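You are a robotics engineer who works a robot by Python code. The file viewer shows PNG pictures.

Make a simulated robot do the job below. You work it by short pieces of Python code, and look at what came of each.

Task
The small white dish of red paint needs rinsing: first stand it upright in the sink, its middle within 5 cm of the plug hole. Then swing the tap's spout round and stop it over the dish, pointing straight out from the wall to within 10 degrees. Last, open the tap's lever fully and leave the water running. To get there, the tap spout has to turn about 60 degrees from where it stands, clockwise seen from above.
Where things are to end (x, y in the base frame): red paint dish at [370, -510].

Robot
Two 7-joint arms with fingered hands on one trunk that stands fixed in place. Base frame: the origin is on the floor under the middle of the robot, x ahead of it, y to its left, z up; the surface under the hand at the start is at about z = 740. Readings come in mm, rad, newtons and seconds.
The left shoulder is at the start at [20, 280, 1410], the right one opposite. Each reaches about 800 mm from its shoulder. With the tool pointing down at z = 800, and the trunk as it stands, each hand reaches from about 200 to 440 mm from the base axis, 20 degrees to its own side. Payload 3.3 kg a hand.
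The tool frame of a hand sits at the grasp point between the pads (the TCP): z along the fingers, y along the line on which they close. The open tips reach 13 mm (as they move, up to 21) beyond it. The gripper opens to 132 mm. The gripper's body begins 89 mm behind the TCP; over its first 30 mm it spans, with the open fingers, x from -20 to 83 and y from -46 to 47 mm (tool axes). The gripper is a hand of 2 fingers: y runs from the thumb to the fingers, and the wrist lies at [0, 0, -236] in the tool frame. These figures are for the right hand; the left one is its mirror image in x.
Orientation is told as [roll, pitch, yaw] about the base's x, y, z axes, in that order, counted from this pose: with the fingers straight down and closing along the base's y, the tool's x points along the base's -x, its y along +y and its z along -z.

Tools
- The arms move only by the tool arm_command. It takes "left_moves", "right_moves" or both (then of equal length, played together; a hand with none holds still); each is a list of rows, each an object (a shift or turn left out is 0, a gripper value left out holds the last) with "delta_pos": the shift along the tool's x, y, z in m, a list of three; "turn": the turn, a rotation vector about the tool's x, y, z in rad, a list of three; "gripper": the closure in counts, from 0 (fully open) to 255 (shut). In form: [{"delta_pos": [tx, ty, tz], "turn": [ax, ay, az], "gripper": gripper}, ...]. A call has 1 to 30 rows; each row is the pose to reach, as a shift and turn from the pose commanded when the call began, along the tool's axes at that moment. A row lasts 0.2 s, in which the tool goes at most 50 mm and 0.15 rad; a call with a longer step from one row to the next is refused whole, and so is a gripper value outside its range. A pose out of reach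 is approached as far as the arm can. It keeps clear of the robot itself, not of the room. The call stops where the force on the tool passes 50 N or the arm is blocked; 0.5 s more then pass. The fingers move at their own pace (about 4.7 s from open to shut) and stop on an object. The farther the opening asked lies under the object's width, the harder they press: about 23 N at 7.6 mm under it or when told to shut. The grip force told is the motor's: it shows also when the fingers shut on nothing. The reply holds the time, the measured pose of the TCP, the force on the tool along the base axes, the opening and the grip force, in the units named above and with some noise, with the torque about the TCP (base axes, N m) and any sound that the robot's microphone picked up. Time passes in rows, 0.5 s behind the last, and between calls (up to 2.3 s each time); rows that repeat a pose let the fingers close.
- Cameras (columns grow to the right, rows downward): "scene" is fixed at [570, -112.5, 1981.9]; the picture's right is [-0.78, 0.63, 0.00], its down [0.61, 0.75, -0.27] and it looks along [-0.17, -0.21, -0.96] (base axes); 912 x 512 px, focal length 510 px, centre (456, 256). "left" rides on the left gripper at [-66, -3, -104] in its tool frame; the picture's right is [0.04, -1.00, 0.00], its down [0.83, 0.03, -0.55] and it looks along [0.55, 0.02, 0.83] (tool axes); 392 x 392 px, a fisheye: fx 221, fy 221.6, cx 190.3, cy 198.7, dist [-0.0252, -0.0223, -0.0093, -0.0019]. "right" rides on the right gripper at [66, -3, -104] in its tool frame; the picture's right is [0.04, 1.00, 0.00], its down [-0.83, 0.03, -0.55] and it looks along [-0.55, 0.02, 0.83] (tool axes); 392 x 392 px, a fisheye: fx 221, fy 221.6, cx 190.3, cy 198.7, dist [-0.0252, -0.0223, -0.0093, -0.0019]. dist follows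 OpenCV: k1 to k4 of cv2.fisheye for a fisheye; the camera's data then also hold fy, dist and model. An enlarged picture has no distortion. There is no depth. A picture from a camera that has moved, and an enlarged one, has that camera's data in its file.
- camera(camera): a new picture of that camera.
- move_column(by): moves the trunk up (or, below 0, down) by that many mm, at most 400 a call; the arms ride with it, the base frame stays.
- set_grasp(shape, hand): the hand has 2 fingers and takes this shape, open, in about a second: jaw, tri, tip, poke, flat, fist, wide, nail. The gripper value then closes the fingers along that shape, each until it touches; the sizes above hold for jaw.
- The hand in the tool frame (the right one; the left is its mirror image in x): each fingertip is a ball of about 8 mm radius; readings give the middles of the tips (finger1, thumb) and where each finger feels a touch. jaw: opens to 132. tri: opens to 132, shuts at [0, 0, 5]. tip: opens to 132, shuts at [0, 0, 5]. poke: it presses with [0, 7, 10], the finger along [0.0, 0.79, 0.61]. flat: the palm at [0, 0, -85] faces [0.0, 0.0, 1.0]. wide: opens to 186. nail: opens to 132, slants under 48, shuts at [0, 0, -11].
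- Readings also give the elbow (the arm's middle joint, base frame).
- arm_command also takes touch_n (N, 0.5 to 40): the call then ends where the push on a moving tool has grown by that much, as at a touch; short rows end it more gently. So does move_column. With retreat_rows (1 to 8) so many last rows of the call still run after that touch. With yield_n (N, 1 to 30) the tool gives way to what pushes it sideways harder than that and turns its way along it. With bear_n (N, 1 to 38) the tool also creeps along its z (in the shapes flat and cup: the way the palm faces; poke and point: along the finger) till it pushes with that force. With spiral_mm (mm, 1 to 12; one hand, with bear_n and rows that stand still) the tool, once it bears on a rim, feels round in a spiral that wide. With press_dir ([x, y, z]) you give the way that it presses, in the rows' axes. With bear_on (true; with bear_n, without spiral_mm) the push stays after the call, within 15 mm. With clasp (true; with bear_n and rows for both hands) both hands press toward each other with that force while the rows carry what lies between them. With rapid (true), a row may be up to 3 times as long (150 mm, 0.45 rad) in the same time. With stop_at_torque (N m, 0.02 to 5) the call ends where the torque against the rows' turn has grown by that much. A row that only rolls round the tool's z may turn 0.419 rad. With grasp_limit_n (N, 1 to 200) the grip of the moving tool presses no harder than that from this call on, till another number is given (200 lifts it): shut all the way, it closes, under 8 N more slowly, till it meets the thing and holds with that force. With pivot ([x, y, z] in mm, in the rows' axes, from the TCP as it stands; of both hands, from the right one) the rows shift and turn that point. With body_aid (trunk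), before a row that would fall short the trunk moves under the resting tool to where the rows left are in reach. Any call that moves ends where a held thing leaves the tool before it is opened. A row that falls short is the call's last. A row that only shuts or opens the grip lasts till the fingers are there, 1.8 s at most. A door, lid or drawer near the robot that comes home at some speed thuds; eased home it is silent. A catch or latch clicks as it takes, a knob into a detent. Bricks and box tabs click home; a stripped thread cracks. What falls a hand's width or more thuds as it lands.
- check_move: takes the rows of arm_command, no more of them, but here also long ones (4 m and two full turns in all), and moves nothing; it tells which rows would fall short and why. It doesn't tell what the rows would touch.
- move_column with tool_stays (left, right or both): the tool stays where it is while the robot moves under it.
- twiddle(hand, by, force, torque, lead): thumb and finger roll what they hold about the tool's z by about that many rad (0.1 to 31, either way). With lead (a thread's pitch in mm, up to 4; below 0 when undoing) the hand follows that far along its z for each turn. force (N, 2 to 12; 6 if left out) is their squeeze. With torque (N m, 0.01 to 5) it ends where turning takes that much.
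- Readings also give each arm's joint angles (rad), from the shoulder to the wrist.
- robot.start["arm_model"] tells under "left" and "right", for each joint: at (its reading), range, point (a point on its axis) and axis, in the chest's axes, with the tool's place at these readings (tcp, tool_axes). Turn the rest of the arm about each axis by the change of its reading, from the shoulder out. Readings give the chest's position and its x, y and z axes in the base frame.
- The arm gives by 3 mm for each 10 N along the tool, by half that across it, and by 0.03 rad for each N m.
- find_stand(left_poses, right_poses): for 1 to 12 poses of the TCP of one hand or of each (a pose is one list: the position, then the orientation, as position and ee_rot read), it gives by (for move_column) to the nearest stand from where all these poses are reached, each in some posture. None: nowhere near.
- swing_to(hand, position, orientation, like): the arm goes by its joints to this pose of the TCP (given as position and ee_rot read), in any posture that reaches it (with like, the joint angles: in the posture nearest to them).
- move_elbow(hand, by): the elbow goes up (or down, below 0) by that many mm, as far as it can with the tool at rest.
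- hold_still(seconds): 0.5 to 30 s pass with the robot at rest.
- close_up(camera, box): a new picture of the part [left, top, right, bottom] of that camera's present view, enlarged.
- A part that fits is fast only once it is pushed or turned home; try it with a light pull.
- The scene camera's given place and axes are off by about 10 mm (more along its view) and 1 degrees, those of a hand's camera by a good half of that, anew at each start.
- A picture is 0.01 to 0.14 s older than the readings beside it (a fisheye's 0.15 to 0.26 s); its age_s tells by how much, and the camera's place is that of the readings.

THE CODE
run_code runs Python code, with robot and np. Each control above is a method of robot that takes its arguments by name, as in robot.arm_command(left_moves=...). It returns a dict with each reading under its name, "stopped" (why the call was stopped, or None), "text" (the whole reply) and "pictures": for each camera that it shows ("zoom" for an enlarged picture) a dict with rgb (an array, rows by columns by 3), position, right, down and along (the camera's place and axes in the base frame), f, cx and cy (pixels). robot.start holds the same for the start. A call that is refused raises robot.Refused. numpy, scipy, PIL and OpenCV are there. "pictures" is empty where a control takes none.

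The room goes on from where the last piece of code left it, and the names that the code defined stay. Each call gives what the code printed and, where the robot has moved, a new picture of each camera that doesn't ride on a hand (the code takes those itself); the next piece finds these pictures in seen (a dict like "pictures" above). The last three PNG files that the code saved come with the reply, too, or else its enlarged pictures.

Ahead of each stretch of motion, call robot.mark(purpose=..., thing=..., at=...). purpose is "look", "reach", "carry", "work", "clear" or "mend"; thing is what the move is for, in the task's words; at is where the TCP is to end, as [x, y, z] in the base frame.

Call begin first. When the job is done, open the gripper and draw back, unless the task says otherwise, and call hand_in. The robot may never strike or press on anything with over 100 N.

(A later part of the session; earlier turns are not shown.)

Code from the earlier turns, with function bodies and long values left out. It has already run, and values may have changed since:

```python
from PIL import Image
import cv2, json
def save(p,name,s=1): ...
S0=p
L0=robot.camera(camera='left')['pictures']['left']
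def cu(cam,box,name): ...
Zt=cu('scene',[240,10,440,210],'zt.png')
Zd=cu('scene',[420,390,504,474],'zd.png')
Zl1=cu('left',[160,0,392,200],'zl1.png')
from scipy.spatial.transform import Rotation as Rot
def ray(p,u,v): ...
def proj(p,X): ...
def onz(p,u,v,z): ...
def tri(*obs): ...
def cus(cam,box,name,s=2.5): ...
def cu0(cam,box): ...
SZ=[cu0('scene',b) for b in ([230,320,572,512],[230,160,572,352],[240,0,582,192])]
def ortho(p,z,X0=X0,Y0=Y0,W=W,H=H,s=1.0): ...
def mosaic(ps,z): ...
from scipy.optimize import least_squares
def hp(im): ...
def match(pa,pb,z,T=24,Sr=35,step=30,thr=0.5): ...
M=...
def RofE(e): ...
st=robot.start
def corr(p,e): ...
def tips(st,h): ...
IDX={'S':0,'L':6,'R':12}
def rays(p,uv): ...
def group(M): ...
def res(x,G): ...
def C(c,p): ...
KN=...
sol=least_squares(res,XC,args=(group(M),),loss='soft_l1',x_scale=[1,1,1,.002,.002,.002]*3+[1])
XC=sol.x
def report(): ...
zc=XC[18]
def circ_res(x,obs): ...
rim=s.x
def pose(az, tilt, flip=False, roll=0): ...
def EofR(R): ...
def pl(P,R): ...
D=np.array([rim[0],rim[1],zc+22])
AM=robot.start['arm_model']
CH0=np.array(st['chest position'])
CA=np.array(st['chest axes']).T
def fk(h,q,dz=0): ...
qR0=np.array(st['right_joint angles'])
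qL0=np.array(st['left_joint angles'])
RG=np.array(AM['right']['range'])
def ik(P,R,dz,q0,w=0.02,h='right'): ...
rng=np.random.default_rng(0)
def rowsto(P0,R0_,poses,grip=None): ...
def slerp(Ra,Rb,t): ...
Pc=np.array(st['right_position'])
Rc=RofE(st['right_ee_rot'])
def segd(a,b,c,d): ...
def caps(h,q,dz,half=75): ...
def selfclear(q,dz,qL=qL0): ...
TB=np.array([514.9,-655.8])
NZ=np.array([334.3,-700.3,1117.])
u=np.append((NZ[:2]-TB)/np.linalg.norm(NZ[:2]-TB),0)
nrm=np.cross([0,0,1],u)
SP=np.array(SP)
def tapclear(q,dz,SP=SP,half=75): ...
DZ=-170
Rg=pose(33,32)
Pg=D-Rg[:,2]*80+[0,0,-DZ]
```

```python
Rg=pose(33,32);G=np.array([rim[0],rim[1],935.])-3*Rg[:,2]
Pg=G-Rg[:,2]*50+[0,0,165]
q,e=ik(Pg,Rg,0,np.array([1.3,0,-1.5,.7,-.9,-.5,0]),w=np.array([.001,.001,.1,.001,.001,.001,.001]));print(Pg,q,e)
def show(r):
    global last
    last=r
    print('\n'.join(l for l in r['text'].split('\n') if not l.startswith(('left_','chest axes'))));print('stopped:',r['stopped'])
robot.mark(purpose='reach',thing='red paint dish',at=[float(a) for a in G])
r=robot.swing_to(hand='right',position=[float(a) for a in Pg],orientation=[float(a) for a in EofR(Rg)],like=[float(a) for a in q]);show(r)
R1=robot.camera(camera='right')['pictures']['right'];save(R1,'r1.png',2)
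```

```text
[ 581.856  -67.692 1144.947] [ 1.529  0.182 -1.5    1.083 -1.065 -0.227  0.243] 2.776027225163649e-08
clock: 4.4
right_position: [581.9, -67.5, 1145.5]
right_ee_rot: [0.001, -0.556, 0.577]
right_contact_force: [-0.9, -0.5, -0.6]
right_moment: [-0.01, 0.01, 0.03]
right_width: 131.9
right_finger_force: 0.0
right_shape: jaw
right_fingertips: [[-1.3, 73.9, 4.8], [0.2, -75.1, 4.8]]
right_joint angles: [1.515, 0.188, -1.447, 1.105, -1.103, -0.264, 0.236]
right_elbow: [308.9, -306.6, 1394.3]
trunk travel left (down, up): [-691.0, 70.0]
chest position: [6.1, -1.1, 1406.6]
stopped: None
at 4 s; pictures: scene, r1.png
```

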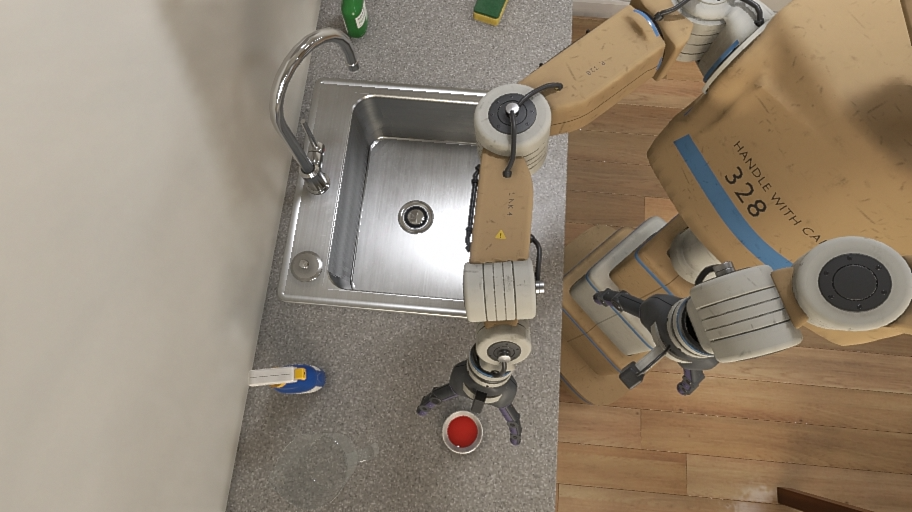

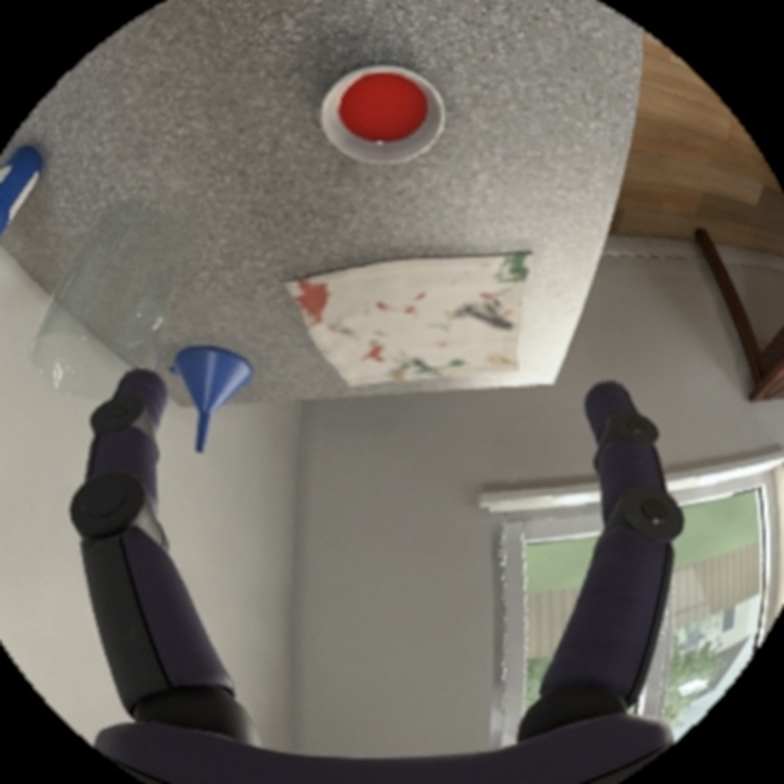

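```python
RZ1=[cu0('right',b) for b in ([80,20,170,110],[220,20,310,110],[140,0,240,100])]
def match2(ca,pa,cb,pb,z,**k):
    m=match(C(ca,pa),C(cb,pb),z,Sr=14,step=20,T=16,**k)
    if m: print(cb,len(m),np.mean([q[3] for q in m],0),np.mean([q[2]-q[3] for q in m],0),np.std([q[2]-q[3] for q in m],0))
    return [(ca,pa,q[0],cb,pb,q[1]) for q in m if np.hypot(*(q[2][:2]-rim[:2]))>70]
for pb in RZ1: M+=match2('S',SZ[0],'R',pb,zc)
def solve():
    global XC,zc,sol
    sol=least_squares(res,XC,args=(group(M),),loss='soft_l1',x_scale=[1,1,1,.002,.002,.002]*3+[1])
    XC=sol.x;zc=XC[18];print(XC[:6],XC[6:12],XC[12:18],XC[18],np.sqrt(np.mean(sol.fun**2)))
solve();report()
Zrd=cus('right',[152,20,232,100],'zrd.png')
obs=[(C('S',Zd),[(335.5,257),(583,257),(459,126),(459,388.5)]),(C('L',Zl4_160),[(265/2.5,120/2.5),(689/2.5,70/2.5),(333/2.5,382/2.5)]),(C('L',Zl1),[(53,54.5)])]
s=least_squares(circ_res,[610,-50,940,39],args=(obs,));print('rim',s.x,s.fun);rim=s.x
def overlay(p,pts,name,s=2.5):
    im=np.array(Image.fromarray(np.asarray(p['rgb']).astype(np.uint8)).resize((int(p['rgb'].shape[1]*s),int(p['rgb'].shape[0]*s)),Image.LANCZOS))
    for q in proj(p,pts): cv2.circle(im,(int(round(q[0]*s)),int(round(q[1]*s))),2,(0,255,0),-1)
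    Image.fromarray(im).save(name)
def circ(x,y,z,r,n=36): return np.array([[x+r*np.cos(t),y+r*np.sin(t),z] for t in np.linspace(0,2*np.pi,n,endpoint=False)])
overlay(C('R',Zrd),circ(*rim),'zrd.png')
```

```text
R 66 [ 703.333 -146.667  910.921] [-0.417  0.386  0.   ] [0.43  0.358 0.   ]
R 55 [547.091  46.727 910.921] [ 0.882 -1.205  0.   ] [1.154 1.066 0.   ]
R 39 [615.128 -52.051 910.921] [-0.311 -1.017  0.   ] [2.603 2.468 0.   ]
[-0.083 -1.509 19.296 -0.014  0.005  0.014] [ 1.127  2.516 14.668 -0.007  0.002  0.002] [-1.318 -6.326 -1.539  0.001  0.013  0.011] 913.7884263724761 0.8763497255979797
drain (array([ 367.501, -512.068,  738.164]), [0.7, 1.1, 0.4])
tap base (array([ 511.733, -653.76 ,  920.223]), [0.3, 0.7, 0.5])
nozzle (array([ 332.065, -698.376, 1118.659]), [0.3, 0.3])
lever tip (array([ 465.374, -701.215, 1070.404]), [0.0, 0.0])
lever root (array([ 469.8  , -697.795,  977.017]), [0.1, 0.1])
red dot (array([ 459.027, -683.571,  966.185]), [0.1, 0.1])
rim [601.764 -53.505 938.62   38.857] [-0.265 -0.052 -0.313  0.373 -0.494  0.416  0.365 -0.029]
at 4 s; pictures: zrd.png
```

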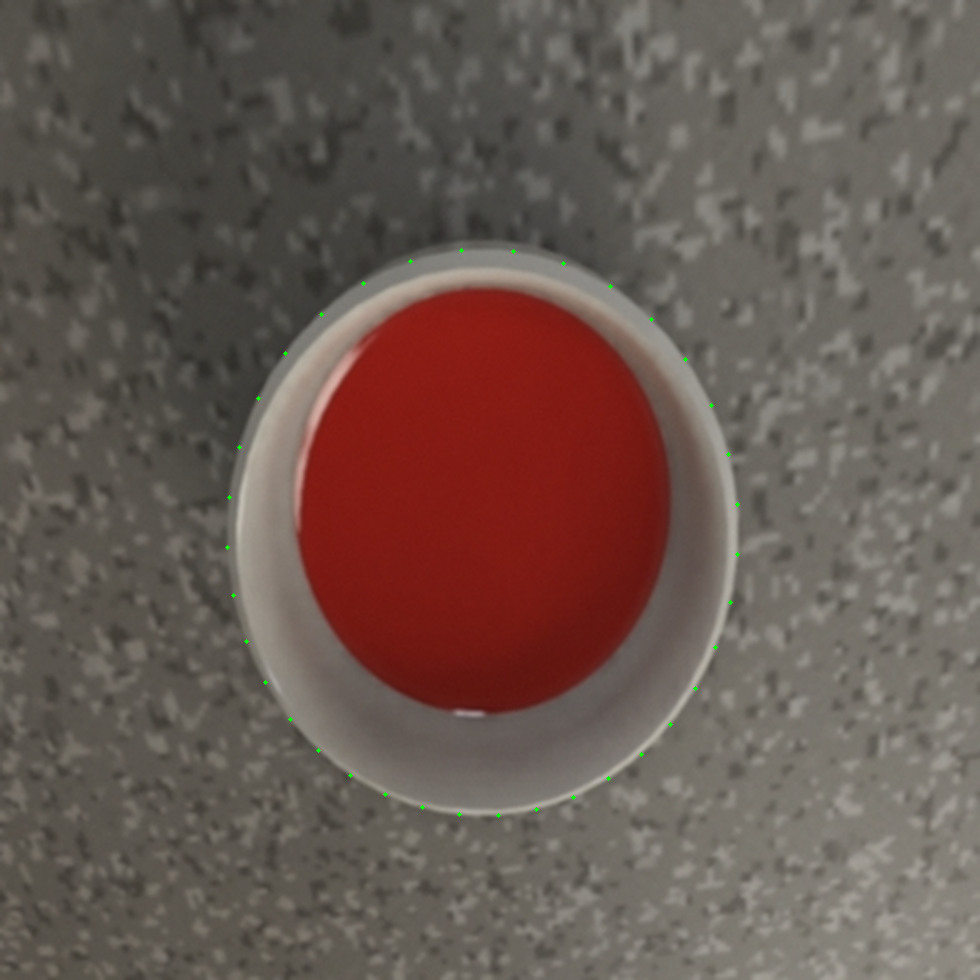

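```python
G=np.array([rim[0],rim[1],938.])-3*Rg[:,2]
robot.mark(purpose='reach',thing='red paint dish',at=[float(a) for a in G])
r=robot.move_column(by=-165);show(r);print(r['left_position'])
R2=robot.camera(camera='right')['pictures']['right'];save(R2,'r2.png',2)
u0,v0=proj(C('R',R2),rim[:3]-[0,0,10])[0]
Zrd2=cu0('right',[int(u0-65),int(v0-65),int(u0+65),int(v0+65)])
overlay(C('R',Zrd2),np.vstack([circ(*rim),circ(rim[0],rim[1],zc,28)]),'zrd2.png')
```

```text
clock: 7.0
right_position: [580.7, -69.0, 980.2]
right_ee_rot: [0.001, -0.556, 0.577]
right_contact_force: [0.3, -0.2, -0.2]
right_moment: [-0.01, -0.01, -0.01]
right_width: 131.9
right_finger_force: 0.0
right_shape: jaw
right_fingertips: [[-1.3, 73.9, 4.8], [0.2, -75.1, 4.8]]
right_joint angles: [1.433, 0.18, -1.234, 1.086, -1.197, -0.408, 0.131]
right_elbow: [312.7, -303.8, 1208.7]
trunk travel left (down, up): [-526.0, 235.0]
chest position: [7.5, -1.7, 1244.5]
stopped: None
[345.4, -10.6, 1146.6]
at 7 s; pictures: scene, r2.png, zrd2.png
```

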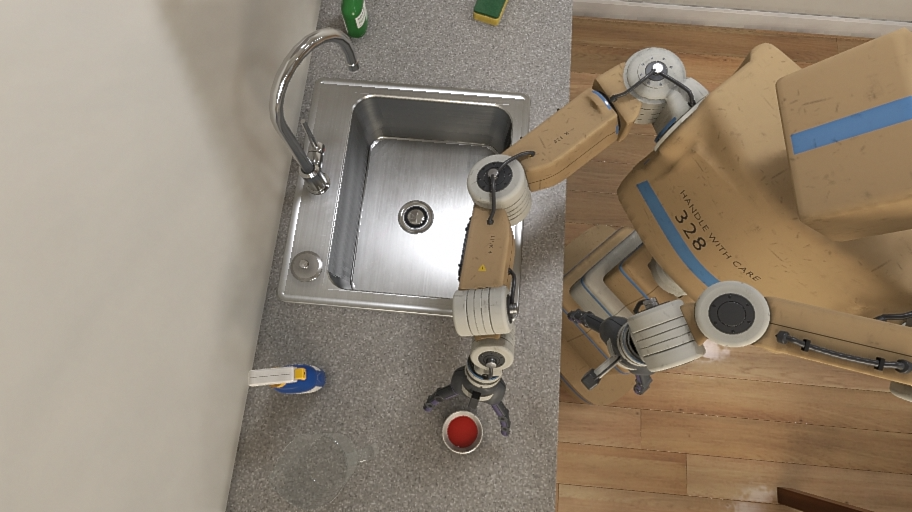

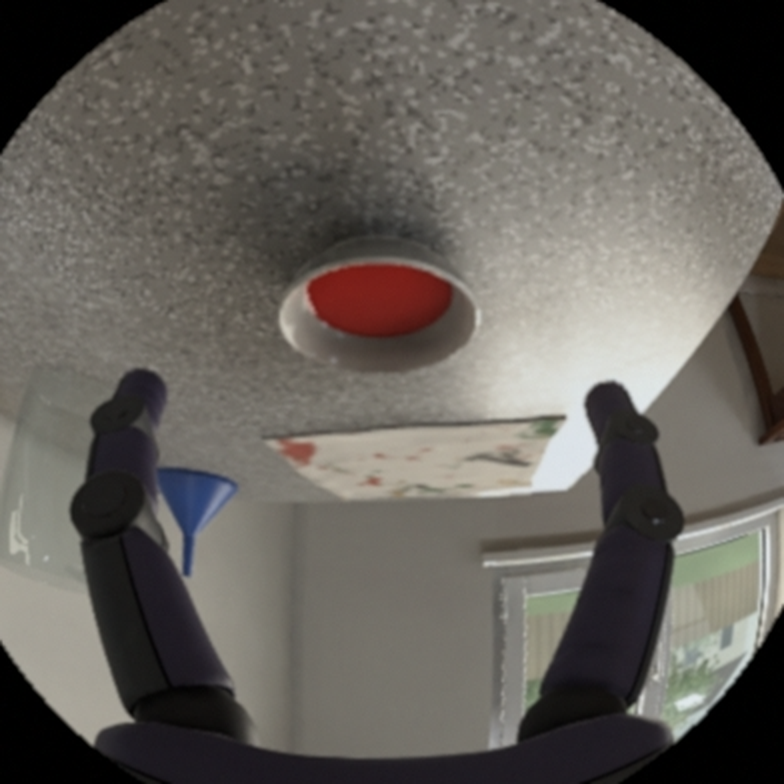

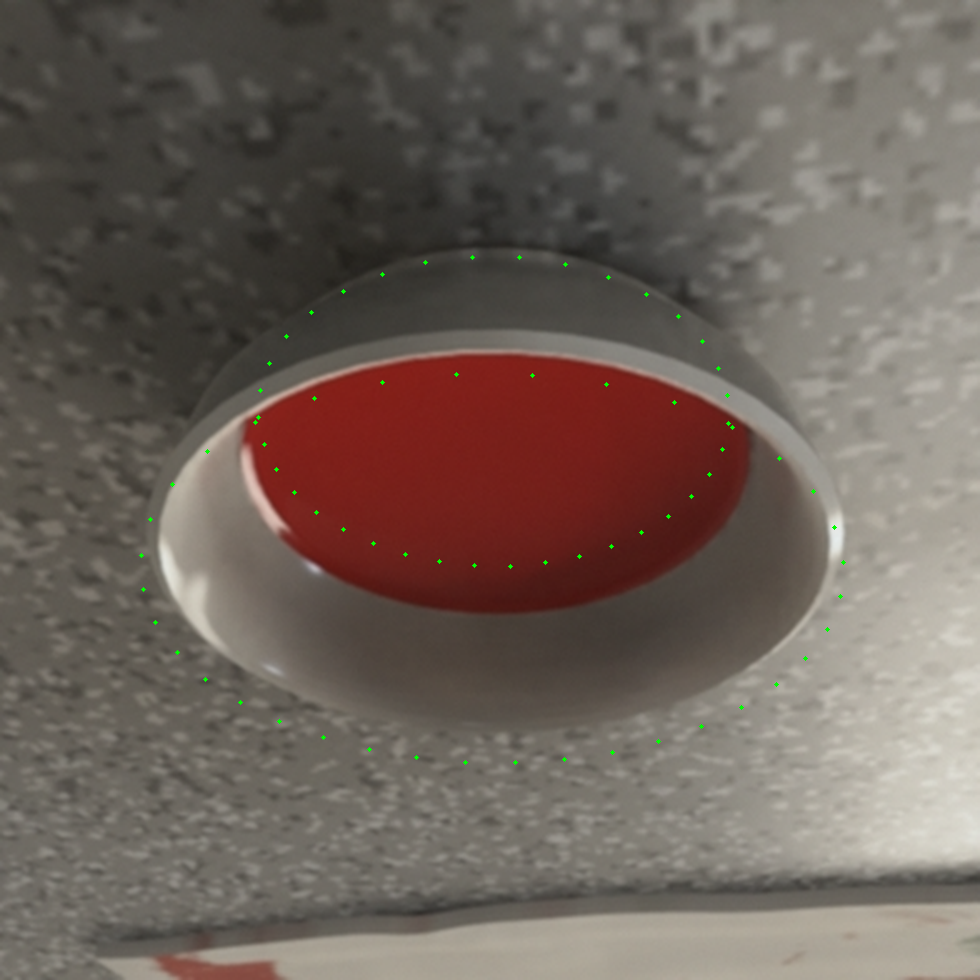

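```python
RZ2=[cu0('right',b) for b in ([50,50,170,170],[220,40,340,160],[120,0,260,140])]
for pb in RZ2:
    for pa in RZ1: M+=match2('R',pa,'R',pb,zc-4)
solve();report()
obs=[(C('S',Zd),[(335.5,257),(583,257),(459,126),(459,388.5)]),
     (C('R',Zrd),np.array([(230,530),(738,530),(485,243),(485,816)])/2.5),
     (C('R',Zrd2),np.array([(150,535),(845,535),(495,338),(495,733)])/2.5)]
s=least_squares(circ_res,[610,-50,940,39],args=(obs,));print('rim',s.x,s.fun)
s=least_squares(circ_res,[610,-50,940,39],args=(obs[1:],));print('rim',s.x,s.fun);rim=s.x
P=onz(C('R',Zrd2),495/2.5,246/2.5,zc);print('base r',np.hypot(*(P[:2]-rim[:2])))
```

```text
R 20 [ 645.    -140.     909.788] [2.577 0.022 0.   ] [0.369 0.25  0.   ]
R 10 [ 630.    -120.     909.788] [2.414 0.26  0.   ] [0.354 0.091 0.   ]
R 19 [518.421  13.158 909.788] [1.312 2.029 0.   ] [0.21  0.516 0.   ]
R 5 [542.    -22.    909.788] [1.505 1.518 0.   ] [0.157 0.284 0.   ]
R 4 [ 600.    -120.     909.788] [2.17  0.299 0.   ] [0.171 0.149 0.   ]
R 3 [543.333 -43.333 909.788] [1.518 1.323 0.   ] [0.113 0.092 0.   ]
R 9 [565.556 -83.333 909.788] [1.767 0.79  0.   ] [0.265 0.411 0.   ]
[-9.029 -5.89  14.466 -0.016  0.011  0.024] [ 2.924 -0.623 18.539 -0.005 -0.006  0.009] [ -7.741 -15.409   1.349   0.      0.007   0.02 ] 897.7126940031485 1.103531758112485
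drain (array([ 363.106, -521.666,  718.35 ]), [1.1, 1.3, 0.3])
tap base (array([ 508.51 , -667.886,  904.204]), [0.4, 0.7, 0.6])
nozzle (array([ 325.036, -712.185, 1105.923]), [0.6, 0.6])
lever tip (array([ 460.913, -716.098, 1057.139]), [0.2, 0.2])
lever root (array([ 465.332, -712.363,  962.14 ]), [0.0, 0.0])
red dot (array([ 454.498, -697.722,  951.131]), [0.0, 0.0])
rim [607.516 -57.119 922.441  39.782] [-0.611  0.119 -0.258  0.163 -0.182  0.002  0.666  0.345  0.639 -0.388 -0.307 -0.186]
rim [607.566 -57.339 922.483  39.84 ] [-0.461  0.133  0.541  0.346  0.356 -0.264 -0.406 -0.245]
base r 26.400373528954237
at 7 s; pictures: 076_zoom.png, 077_zoom.png, 078_zoom.png
```

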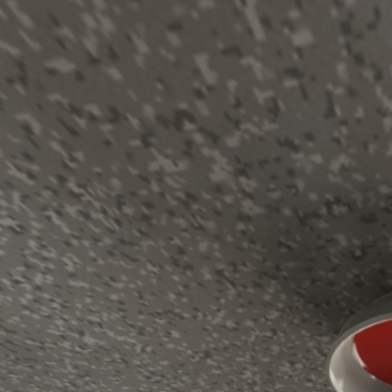

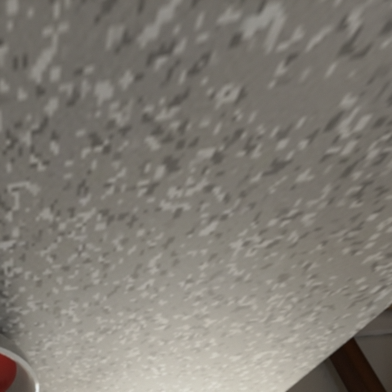

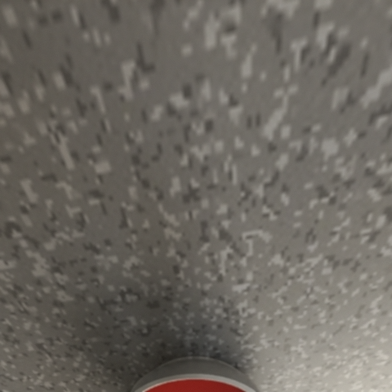

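```python
VIEWS=[]
def vid(c,p):
    if c=='S': return None
    for i,(cc,pos) in enumerate(VIEWS):
        if cc==c and np.linalg.norm(pos-p['position'])<3: return i
    VIEWS.append((c,np.array(p['position'])));return len(VIEWS)-1
def Cx(x,c,p,own=False):
    e=x[IDX[c]:IDX[c]+6].copy();i=vid(c,p)
    if i is not None and not own and 19+6*i+6<=len(x): e=e+x[19+6*i:25+6*i]
    return corr(p,e)
def C(c,p): return Cx(XC,c,p)
def res(x,G):
    r=[];z=x[18]
    for ca,pa,ua,cb,pb,ub in G:
        P=[]
        for c,p,u in ((ca,pa,ua),(cb,pb,ub)):
            q=Cx(x,c,p);d=rays(q,u);P.append(q['position']+d*((z-q['position'][2])/d[:,2])[:,None])
        e=((P[0]-P[1])[:,:2]/0.7).ravel();r.append(np.sign(e)*np.sqrt(np.log1p(e*e)))
    for c,p,u,X,s in KN:
        q=Cx(x,c,p,own=True);o,d=ray(q,*u);v=X-o;r.append((v-d*(v@d))/s)
    r.append(x[0:3]/[7,7,18]);r.append(x[3:6]/0.012)
    for i in (6,12): r.append(x[i:i+3]/[4,4,10]);r.append(x[i+3:i+6]/0.008)
    r.append((x[19:].reshape(-1,6)/[1.5,1.5,1.5,.003,.003,.003]).ravel())
    return np.concatenate(r)
def solve():
    global XC,zc,sol
    G_=group(M)
    for g in G_: vid(g[0],g[1]);vid(g[3],g[4])
    x0=np.zeros(19+6*len(VIEWS));x0[:len(XC)]=XC
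    sol=least_squares(res,x0,args=(G_,),x_scale=[1,1,1,.002,.002,.002]*3+[1]+[1,1,1,.002,.002,.002]*len(VIEWS))
    XC=sol.x;zc=XC[18];print(XC[:6],XC[6:12],XC[12:18],XC[18],np.sqrt(np.mean(sol.fun**2)));print(XC[19:].reshape(-1,6))
solve();report()
obs=[(C('S',Zd),[(335.5,257),(583,257),(459,126),(459,388.5)]),
     (C('R',Zrd),np.array([(230,530),(738,530),(485,243),(485,816)])/2.5),
     (C('R',Zrd2),np.array([(150,535),(845,535),(495,338),(495,733)])/2.5)]
s=least_squares(circ_res,[610,-50,940,39],args=(obs,));print('rim',s.x,s.fun);rim=s.x
P=onz(C('R',Zrd2),495/2.5,246/2.5,zc);print('base r',np.hypot(*(P[:2]-rim[:2])))
print('offset of this view',C('R',Zrd2)['position']-Cx(XC,'R',Zrd2,True)['position'])
```

```text
[-1.829  0.964 16.726 -0.013  0.005  0.014] [ 0.165  0.911 13.641 -0.005  0.001  0.001] [-2.084 -5.154  0.332 -0.     0.012  0.011] 911.4491882166615 0.2212294950961488
[[ 0.386  0.455  0.221 -0.001  0.    -0.   ]
 [ 0.186  0.007 -0.818  0.001  0.001 -0.001]
 [-0.217 -1.811  0.63  -0.001  0.001  0.   ]
 [-0.472  1.425  0.218 -0.001  0.     0.001]]
drain (array([ 369.472, -513.177,  734.492]), [1.0, 1.3, 0.3])
tap base (array([ 514.383, -655.377,  917.665]), [0.4, 0.8, 0.7])
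nozzle (array([ 333.991, -700.011, 1117.41 ]), [0.3, 0.3])
lever tip (array([ 467.838, -702.864, 1068.884]), [0.0, 0.0])
lever root (array([ 472.239, -699.459,  975.112]), [0.1, 0.1])
red dot (array([ 461.414, -685.184,  964.233]), [0.1, 0.1])
rim [604.694 -52.236 935.986  38.95 ] [-0.083 -0.096 -0.021  0.222 -0.093 -0.09   0.794  0.188 -0.047 -0.103 -0.491 -0.182]
base r 25.30706850480192
offset of this view [0.904 0.09  1.215]
at 7 s; pictures: none, as the robot has not moved
```

```python
def cur(): return np.array(last['right_position']),RofE(last['right_ee_rot'])
def ease(n): 
    t=np.linspace(0,1,n+1)[1:];return t*t*(3-2*t)
def cnt(w): return float(np.clip(255*(1-w/132),0,255))
G=np.array([603.8,-52.3,933.5])-3*Rg[:,2]
Pc,Rc=cur();Rc=Rg
poses=[(Pc+(G-Pc)*t,Rg) for t in ease(7)]
rows=rowsto(Pc,Rc,poses,cnt(92))
print(robot.check_move(right_moves=rows)['text'])
robot.mark(purpose='reach',thing='red paint dish',at=[float(a) for a in G])
r=robot.arm_command(right_moves=rows,grasp_limit_n=12);show(r)
R3=robot.camera(camera='right')['pictures']['right'];save(R3,'r3.png',2)
Z=cu('scene',[410,380,514,474],'z.png');print(tips(last,'right'))
```

```text
every row is in reach
right fingertips at the last pose, as now bent (base frame): [[566.0, 12.0, 932.0], [646.0, -113.0, 932.0]]
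clock: 8.8
right_position: [604.7, -50.6, 935.9]
right_ee_rot: [0.003, -0.555, 0.577]
right_contact_force: [0.3, 0.6, 0.1]
right_moment: [-0.03, 0.0, 0.0]
right_width: 89.7
right_finger_force: 0.1
right_shape: jaw
right_fingertips: [[-0.1, 54.2, 4.8], [-0.3, -55.0, 3.6]]
right_joint angles: [1.391, 0.052, -1.311, 0.801, -1.023, -0.342, -0.045]
right_elbow: [311.2, -267.8, 1197.0]
right joints allow a turn about the tool's z of: [4.538, -3.84]
trunk travel left (down, up): [-526.0, 235.0]
chest position: [7.9, -1.4, 1244.4]
stopped: None
[[577.245  -3.784 932.011]
 [636.574 -95.465 932.858]]
at 9 s; pictures: scene, r3.png, z.png
```

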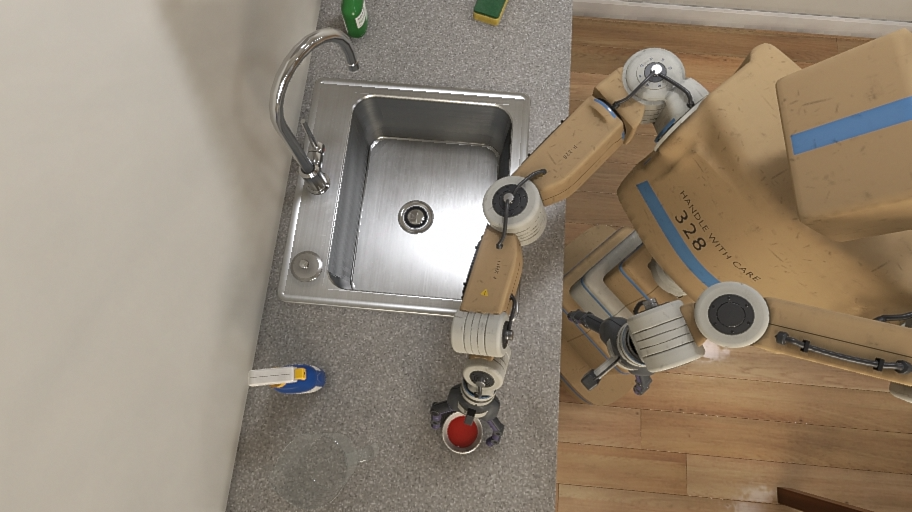

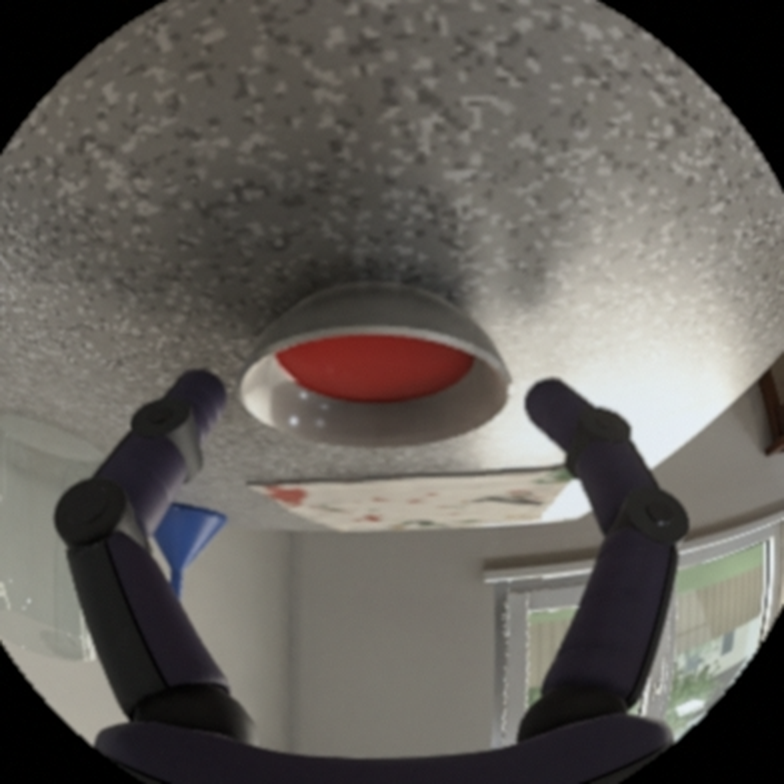

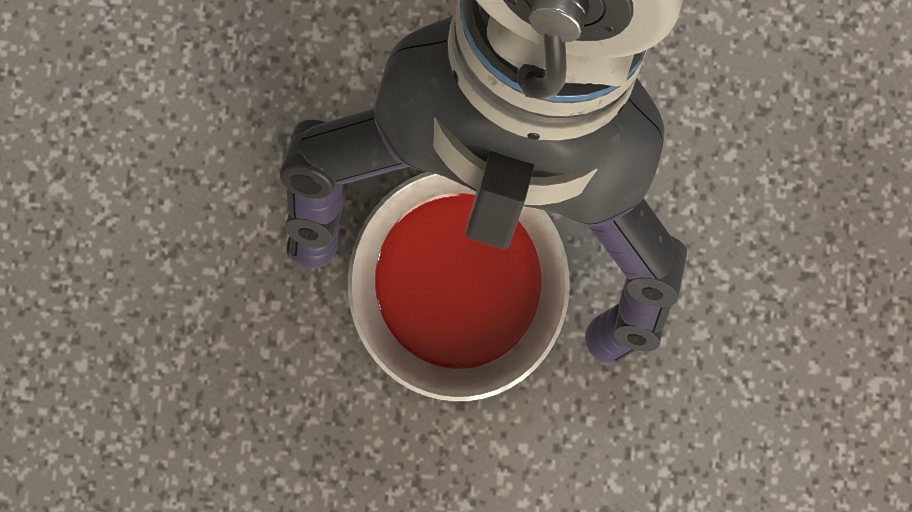

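```python
Pc,Rc=cur();G=Pc+np.array([-2.0,-1.8,-4.5])
robot.mark(purpose='reach',thing='red paint dish',at=[float(a) for a in G])
r=robot.arm_command(right_moves=rowsto(Pc,Rg,[(G,Rg)]*4,[cnt(88),255,255,255]),grasp_limit_n=12);show(r)
R4=robot.camera(camera='right')['pictures']['right'];save(R4,'r4.png',2)
Z=cu('scene',[410,380,514,474],'z.png');print(tips(last,'right'))
```

```text
clock: 10.7
right_position: [602.6, -53.1, 931.0]
right_ee_rot: [0.003, -0.556, 0.577]
right_contact_force: [-0.3, 0.0, -0.6]
right_mean force: [-0.13, 0.13, 0.01]
right_moment: [0.02, 0.0, -0.03]
right_width: 64.1
right_finger_force: 11.9
right_shape: jaw
right_fingertips: [[-0.2, 39.0, 4.7], [0.2, -42.4, 5.3]]
right_touch: [[-1.1, 34.5, 3.1], [-0.8, -37.6, -4.0]]
right_joint angles: [1.379, 0.068, -1.311, 0.827, -1.018, -0.353, -0.04]
right_elbow: [311.3, -274.8, 1191.3]
right joints allow a turn about the tool's z of: [4.538, -3.84]
trunk travel left (down, up): [-526.0, 235.0]
chest position: [7.9, -1.5, 1244.4]
stopped: None
[[583.487 -18.99  927.213]
 [627.979 -87.152 926.285]]
at 11 s; pictures: scene, r4.png, z.png
```

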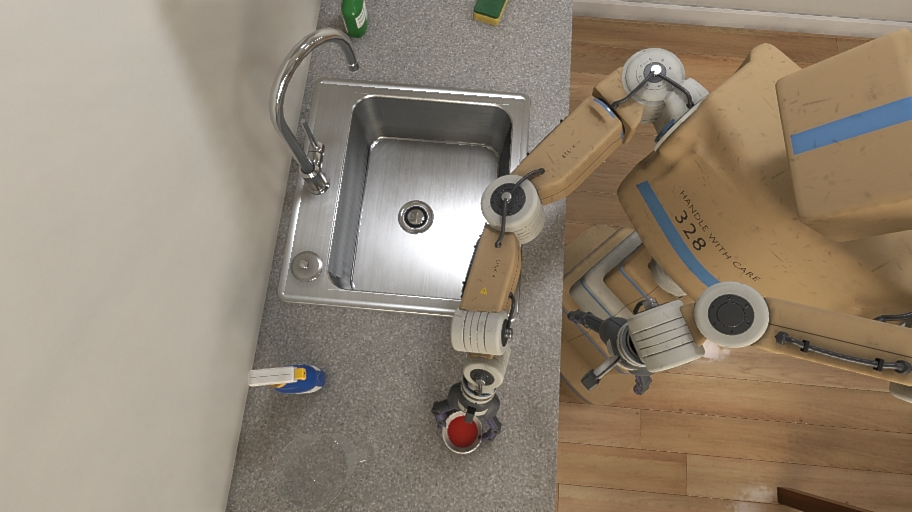

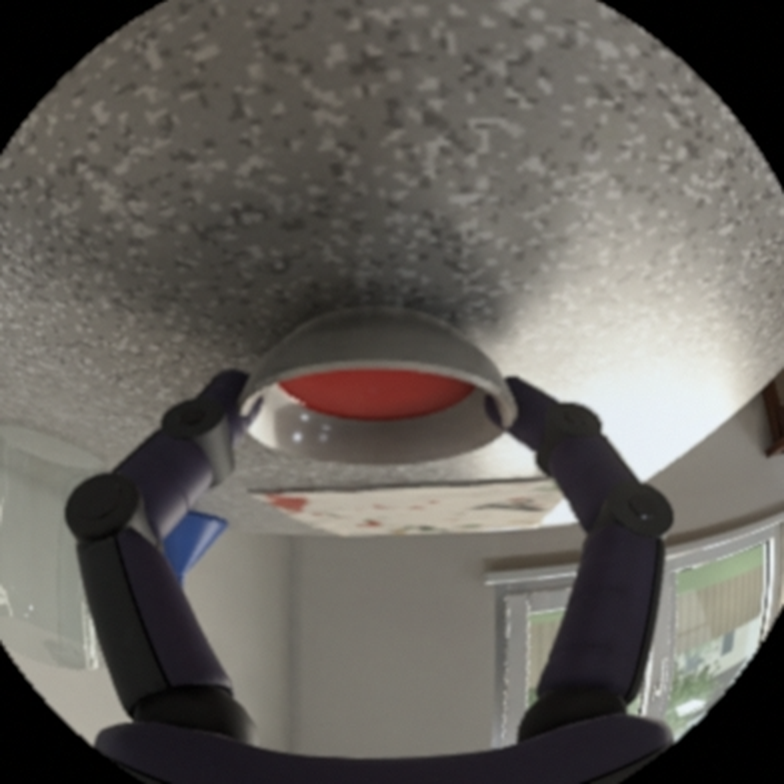

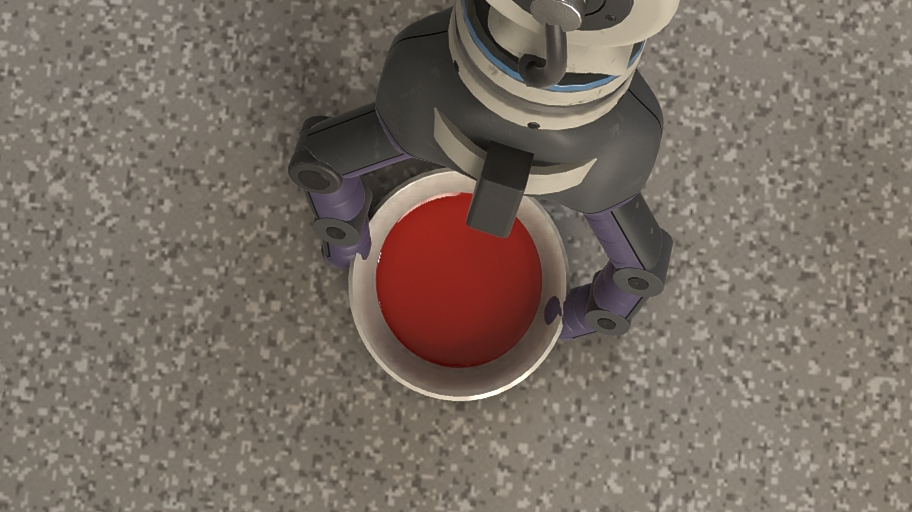

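```python
Pc,Rc=cur();Pgrasp=Pc.copy()
G=Pc+np.array([-8,-12,50])
poses=[(Pc+(G-Pc)*np.array([t*t,t*t,t]),Rg) for t in ease(6)]
robot.mark(purpose='carry',thing='red paint dish',at=[373.,-515.,755.])
r=robot.arm_command(right_moves=rowsto(Pc,Rg,poses));show(r)
R5=robot.camera(camera='right')['pictures']['right'];save(R5,'r5.png',2)
Z=cu('scene',[410,370,514,474],'z.png')
Zrd5=cus('right',[110,115,270,275],'zrd5.png')
```

```text
clock: 12.2
right_position: [593.6, -65.6, 980.9]
right_ee_rot: [0.003, -0.558, 0.577]
right_contact_force: [-0.2, -0.4, -1.2]
right_moment: [0.01, 0.03, -0.03]
right_width: 64.1
right_finger_force: 11.8
right_shape: jaw
right_fingertips: [[-0.2, 39.0, 4.7], [0.2, -42.4, 5.3]]
right_touch: [[-1.0, 34.7, 3.3], [-1.3, -37.7, -3.3]]
right_joint angles: [1.449, 0.141, -1.239, 0.986, -1.173, -0.384, 0.072]
right_elbow: [314.2, -296.2, 1214.2]
right joints allow a turn about the tool's z of: [4.189, -3.84]
trunk travel left (down, up): [-526.0, 235.0]
chest position: [7.8, -1.7, 1244.4]
stopped: None
at 12 s; pictures: scene, r5.png, z.png, zrd5.png
```

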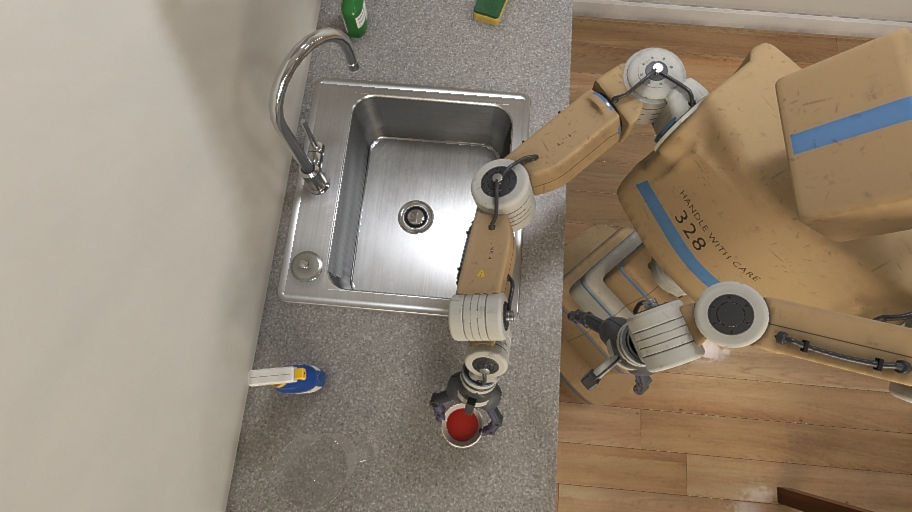

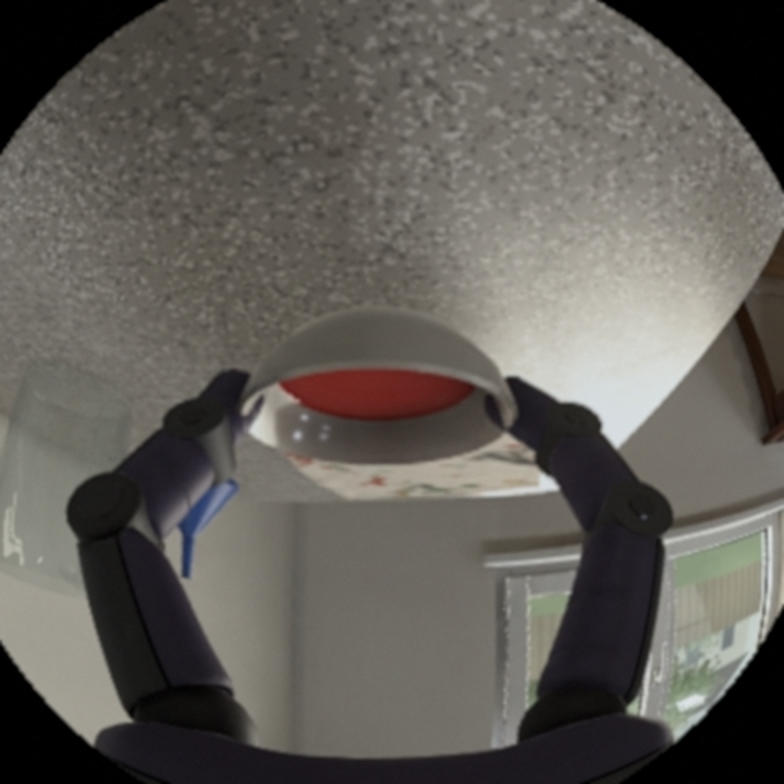

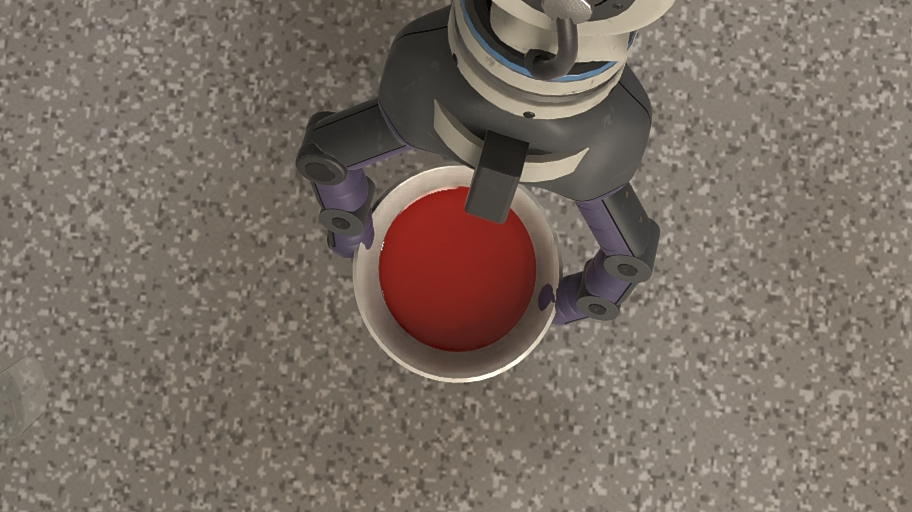

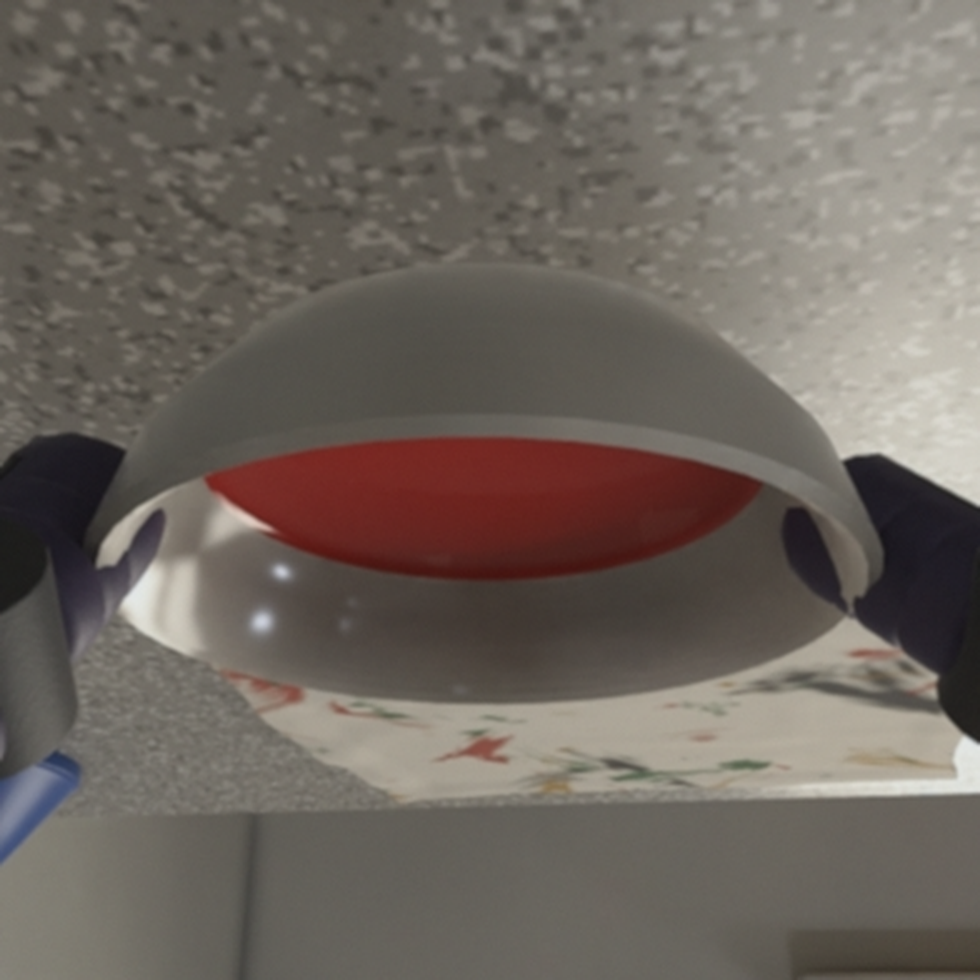

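```python
DZ=-165
NV=np.array([np.cos(np.radians(134.9)),np.sin(np.radians(134.9)),0]);TV=np.array([NV[1],-NV[0],0])
def counterd(X):
    n=X@NV;t=X@TV;h=X[2]-(zc+5)
    if -773<n<-405 and -334<t<131:
        d=min(n+773,-405-n,t+334,131-t);return np.hypot(d,max(h,0))
    if n>-278: return np.hypot(n+278,max(h,0))
    return h
def roomclear(q,dz,half=45):
    return min(counterd(a+(b-a)*t)-r for a,b,r in caps('right',q,dz,half) for t in np.linspace(0,1,12))
def bez(pts,t):
    pts=[np.array(p,float) for p in pts]
    while len(pts)>1: pts=[a+(b-a)*t for a,b in zip(pts[:-1],pts[1:])]
    return pts[0]
Pc,Rc=cur();E=np.array([373.,-515,800]);AZ2=-30
ts=ease(26)
poses=[(bez([Pc,[520,-260,990],[373,-515,1010],E],t),pose(33+(AZ2-33)*(1-(1-t)**1.6),32)) for t in ts]
q=np.array(last['right_joint angles'])
for P,R in poses+[(E-[0,0,48],poses[-1][1])]:
    q,e=ik(P,R,DZ,q);print(P.round(),q.round(2),round(e,2),round(roomclear(q,DZ)),round(counterd(P-[0,0,20])),round(tapclear(q,DZ)))
rows=rowsto(Pc,Rg,poses)
print(robot.check_move(right_moves=rowsto(Pc,Rg,poses+[(E-[0,0,48],poses[-1][1])]))['text'])
```

```text
[593. -68. 981.] [ 1.43  0.13 -1.25  0.94 -1.15 -0.37  0.05] 0.0 46 45 334
[590. -75. 981.] [ 1.43  0.16 -1.24  0.99 -1.17 -0.39  0.09] 0.0 47 45 327
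[585. -87. 982.] [ 1.41  0.2  -1.23  1.07 -1.19 -0.43  0.15] 0.0 47 45 315
[ 579. -103.  983.] [ 1.4   0.26 -1.21  1.16 -1.23 -0.47  0.23] 0.0 48 46 301
[ 570. -123.  984.] [ 1.38  0.32 -1.19  1.26 -1.27 -0.51  0.32] 0.0 49 47 284
[ 560. -147.  985.] [ 1.37  0.38 -1.18  1.37 -1.33 -0.54  0.43] 0.0 50 48 267
[ 548. -174.  985.] [ 1.35  0.45 -1.16  1.48 -1.38 -0.57  0.55] 0.0 51 49 248
[ 535. -203.  986.] [ 1.36  0.54 -1.19  1.6  -1.42 -0.56  0.68] 0.0 51 50 228
[ 520. -234.  986.] [ 1.4   0.64 -1.27  1.72 -1.42 -0.54  0.82] 0.0 51 49 207
[ 505. -267.  985.] [ 1.44  0.73 -1.33  1.82 -1.42 -0.53  0.93] 0.0 50 48 189
[ 488. -299.  982.] [ 1.46  0.83 -1.38  1.91 -1.42 -0.53  1.02] 0.0 48 46 176
[ 472. -332.  979.] [ 1.46  0.92 -1.4   1.98 -1.42 -0.53  1.08] 0.0 44 52 168
[ 456. -363.  973.] [ 1.44  1.01 -1.4   2.04 -1.41 -0.55  1.11] 0.0 44 74 165
[ 440. -393.  965.] [ 1.41  1.1  -1.41  2.07 -1.39 -0.57  1.12] 0.0 58 100 167
[ 426. -419.  954.] [ 1.37  1.19 -1.42  2.09 -1.34 -0.59  1.1 ] 0.0 77 127 172
[ 413. -443.  941.] [ 1.33  1.26 -1.44  2.09 -1.27 -0.62  1.07] 0.0 97 151 168
[ 402. -463.  927.] [ 1.28  1.32 -1.46  2.08 -1.18 -0.64  1.03] 0.0 99 161 169
[ 393. -480.  910.] [ 1.23  1.36 -1.49  2.06 -1.08 -0.67  0.98] 0.0 94 156 175
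[ 386. -492.  892.] [ 1.18  1.38 -1.52  2.03 -0.97 -0.69  0.92] 0.0 90 152 173
[ 381. -502.  873.] [ 1.13  1.39 -1.55  1.99 -0.86 -0.7   0.87] 0.0 89 149 170
[ 377. -508.  855.] [ 1.08  1.38 -1.58  1.95 -0.76 -0.71  0.83] 0.0 89 147 168
[ 375. -512.  837.] [ 1.04  1.36 -1.61  1.91 -0.67 -0.72  0.79] 0.0 90 146 167
[ 374. -514.  822.] [ 1.01  1.34 -1.63  1.87 -0.59 -0.72  0.76] 0.0 90 145 167
[ 373. -515.  810.] [ 0.98  1.32 -1.65  1.84 -0.54 -0.72  0.74] 0.0 84 145 168
[ 373. -515.  803.] [ 0.96  1.31 -1.66  1.82 -0.5  -0.72  0.72] 0.0 79 145 169
[ 373. -515.  800.] [ 0.96  1.31 -1.67  1.81 -0.49 -0.72  0.72] 0.0 77 145 170
[ 373. -515.  752.] [ 0.87  1.2  -1.73  1.66 -0.31 -0.69  0.65] 0.0 53 145 178
every row is in reach
right fingertips at the last pose, as now bent (base frame): [[395.0, -483.0, 748.0], [354.0, -553.0, 749.0]]
at 12 s; pictures: scene
```

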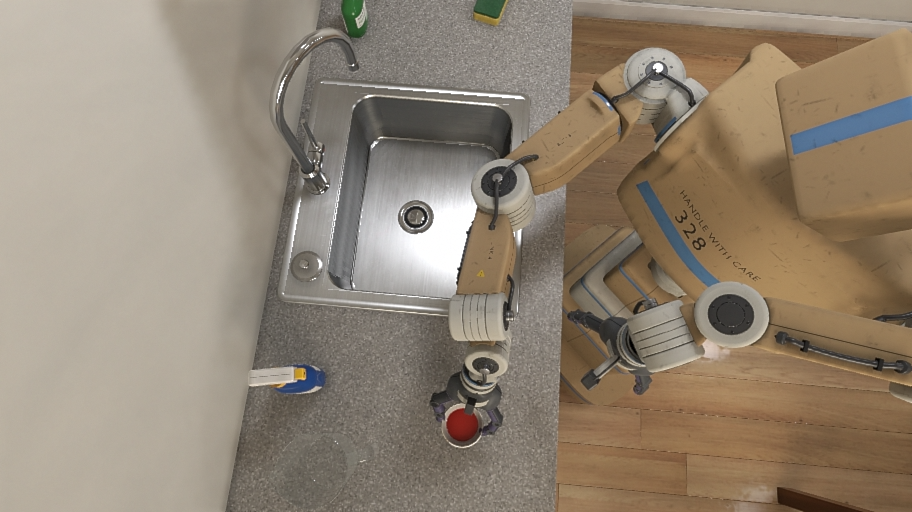

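```python
for c1,c2,az2,pw in (([560,-290,975],[400,-515,980],-30,1.0),([560,-290,975],[400,-515,980],-15,1.0),([570,-330,975],[400,-515,960],-15,1.0),([560,-290,975],[400,-515,980],-30,1.6)):
    poses=[(bez([Pc,c1,c2,E],t),pose(33+(az2-33)*(1-(1-t)**pw),32)) for t in ts]
    q=np.array(last['right_joint angles']);o=[]
    for P,R in poses+[(E-[0,0,48],poses[-1][1])]:
        q,e=ik(P,R,DZ,q);o.append([q[4],roomclear(q,DZ),counterd(P-[0,0,20]),tapclear(q,DZ)])
    print(c1,c2,az2,pw,np.min(o,0),q,o[-1])
```

```text
[560, -290, 975] [400, -515, 980] -30 1.0 [ -1.33   27.318  31.262 146.532] [ 0.594  1.205 -1.36   1.654 -0.35  -0.71   0.534] [np.float64(-0.35004772191604555), np.float64(53.3506552147923), np.float64(144.91488770871968), np.float64(184.60393476839462)]
[560, -290, 975] [400, -515, 980] -15 1.0 [ -1.291  27.815  31.262 139.704] [ 0.554  1.269 -1.377  1.627 -0.211 -0.494  0.24 ] [np.float64(-0.21071111662732206), np.float64(65.27571051966316), np.float64(144.91488770871968), np.float64(178.48036794095657)]
[570, -330, 975] [400, -515, 960] -15 1.0 [ -1.259  21.46   25.782 135.86 ] [ 0.553  1.269 -1.376  1.627 -0.211 -0.494  0.24 ] [np.float64(-0.2109489913057983), np.float64(65.27569124354473), np.float64(144.91488770871968), np.float64(178.49595361140487)]
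[560, -290, 975] [400, -515, 980] -30 1.6 [ -1.416  24.829  31.262 155.624] [ 0.647  1.208 -1.429  1.655 -0.342 -0.706  0.556] [np.float64(-0.3418925719672515), np.float64(53.351917321089516), np.float64(144.91488770871968), np.float64(183.33400710725059)]
at 12 s; pictures: none, as the robot has not moved
```

```python
AZ2=-18;E=np.array([373.,-515,795]);ts=ease(24)
poses=[(bez([Pc,[560,-290,990],[400,-515,1000],E],t),pose(33+(AZ2-33)*t,32)) for t in ts]
rows=rowsto(Pc,Rg,poses)
c=robot.check_move(right_moves=rows)['text'];print(c)
assert c.startswith('every row')
robot.mark(purpose='carry',thing='red paint dish',at=[373.,-515.,753.])
r=robot.arm_command(right_moves=rows);show(r);Rcmd=poses[-1][1]
R6=robot.camera(camera='right')['pictures']['right'];save(R6,'r6.png',2)
Z6=cu('scene',[360,160,480,280],'z.png')
```

```text
every row is in reach
right fingertips at the last pose, as now bent (base frame): [[388.0, -479.0, 791.0], [362.0, -556.0, 792.0]]
clock: 17.9
right_position: [373.6, -515.1, 796.2]
right_ee_rot: [-0.001, -0.557, -0.314]
right_contact_force: [-0.6, 0.3, -1.1]
right_moment: [-0.01, 0.0, -0.04]
right_width: 64.0
right_finger_force: 11.8
right_shape: jaw
right_fingertips: [[-0.2, 39.0, 4.7], [0.2, -42.4, 5.3]]
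right_touch: [[-0.6, 34.2, 2.5], [-0.9, -37.8, -3.5]]
right_joint angles: [0.712, 1.379, -1.424, 1.817, -0.356, -0.588, 0.391]
right_elbow: [80.6, -560.2, 1185.3]
right joints allow a turn about the tool's z of: [2.618, -3.491]
trunk travel left (down, up): [-526.0, 235.0]
chest position: [7.4, -2.5, 1243.3]
stopped: None
at 18 s; pictures: scene, r6.png, z.png
```

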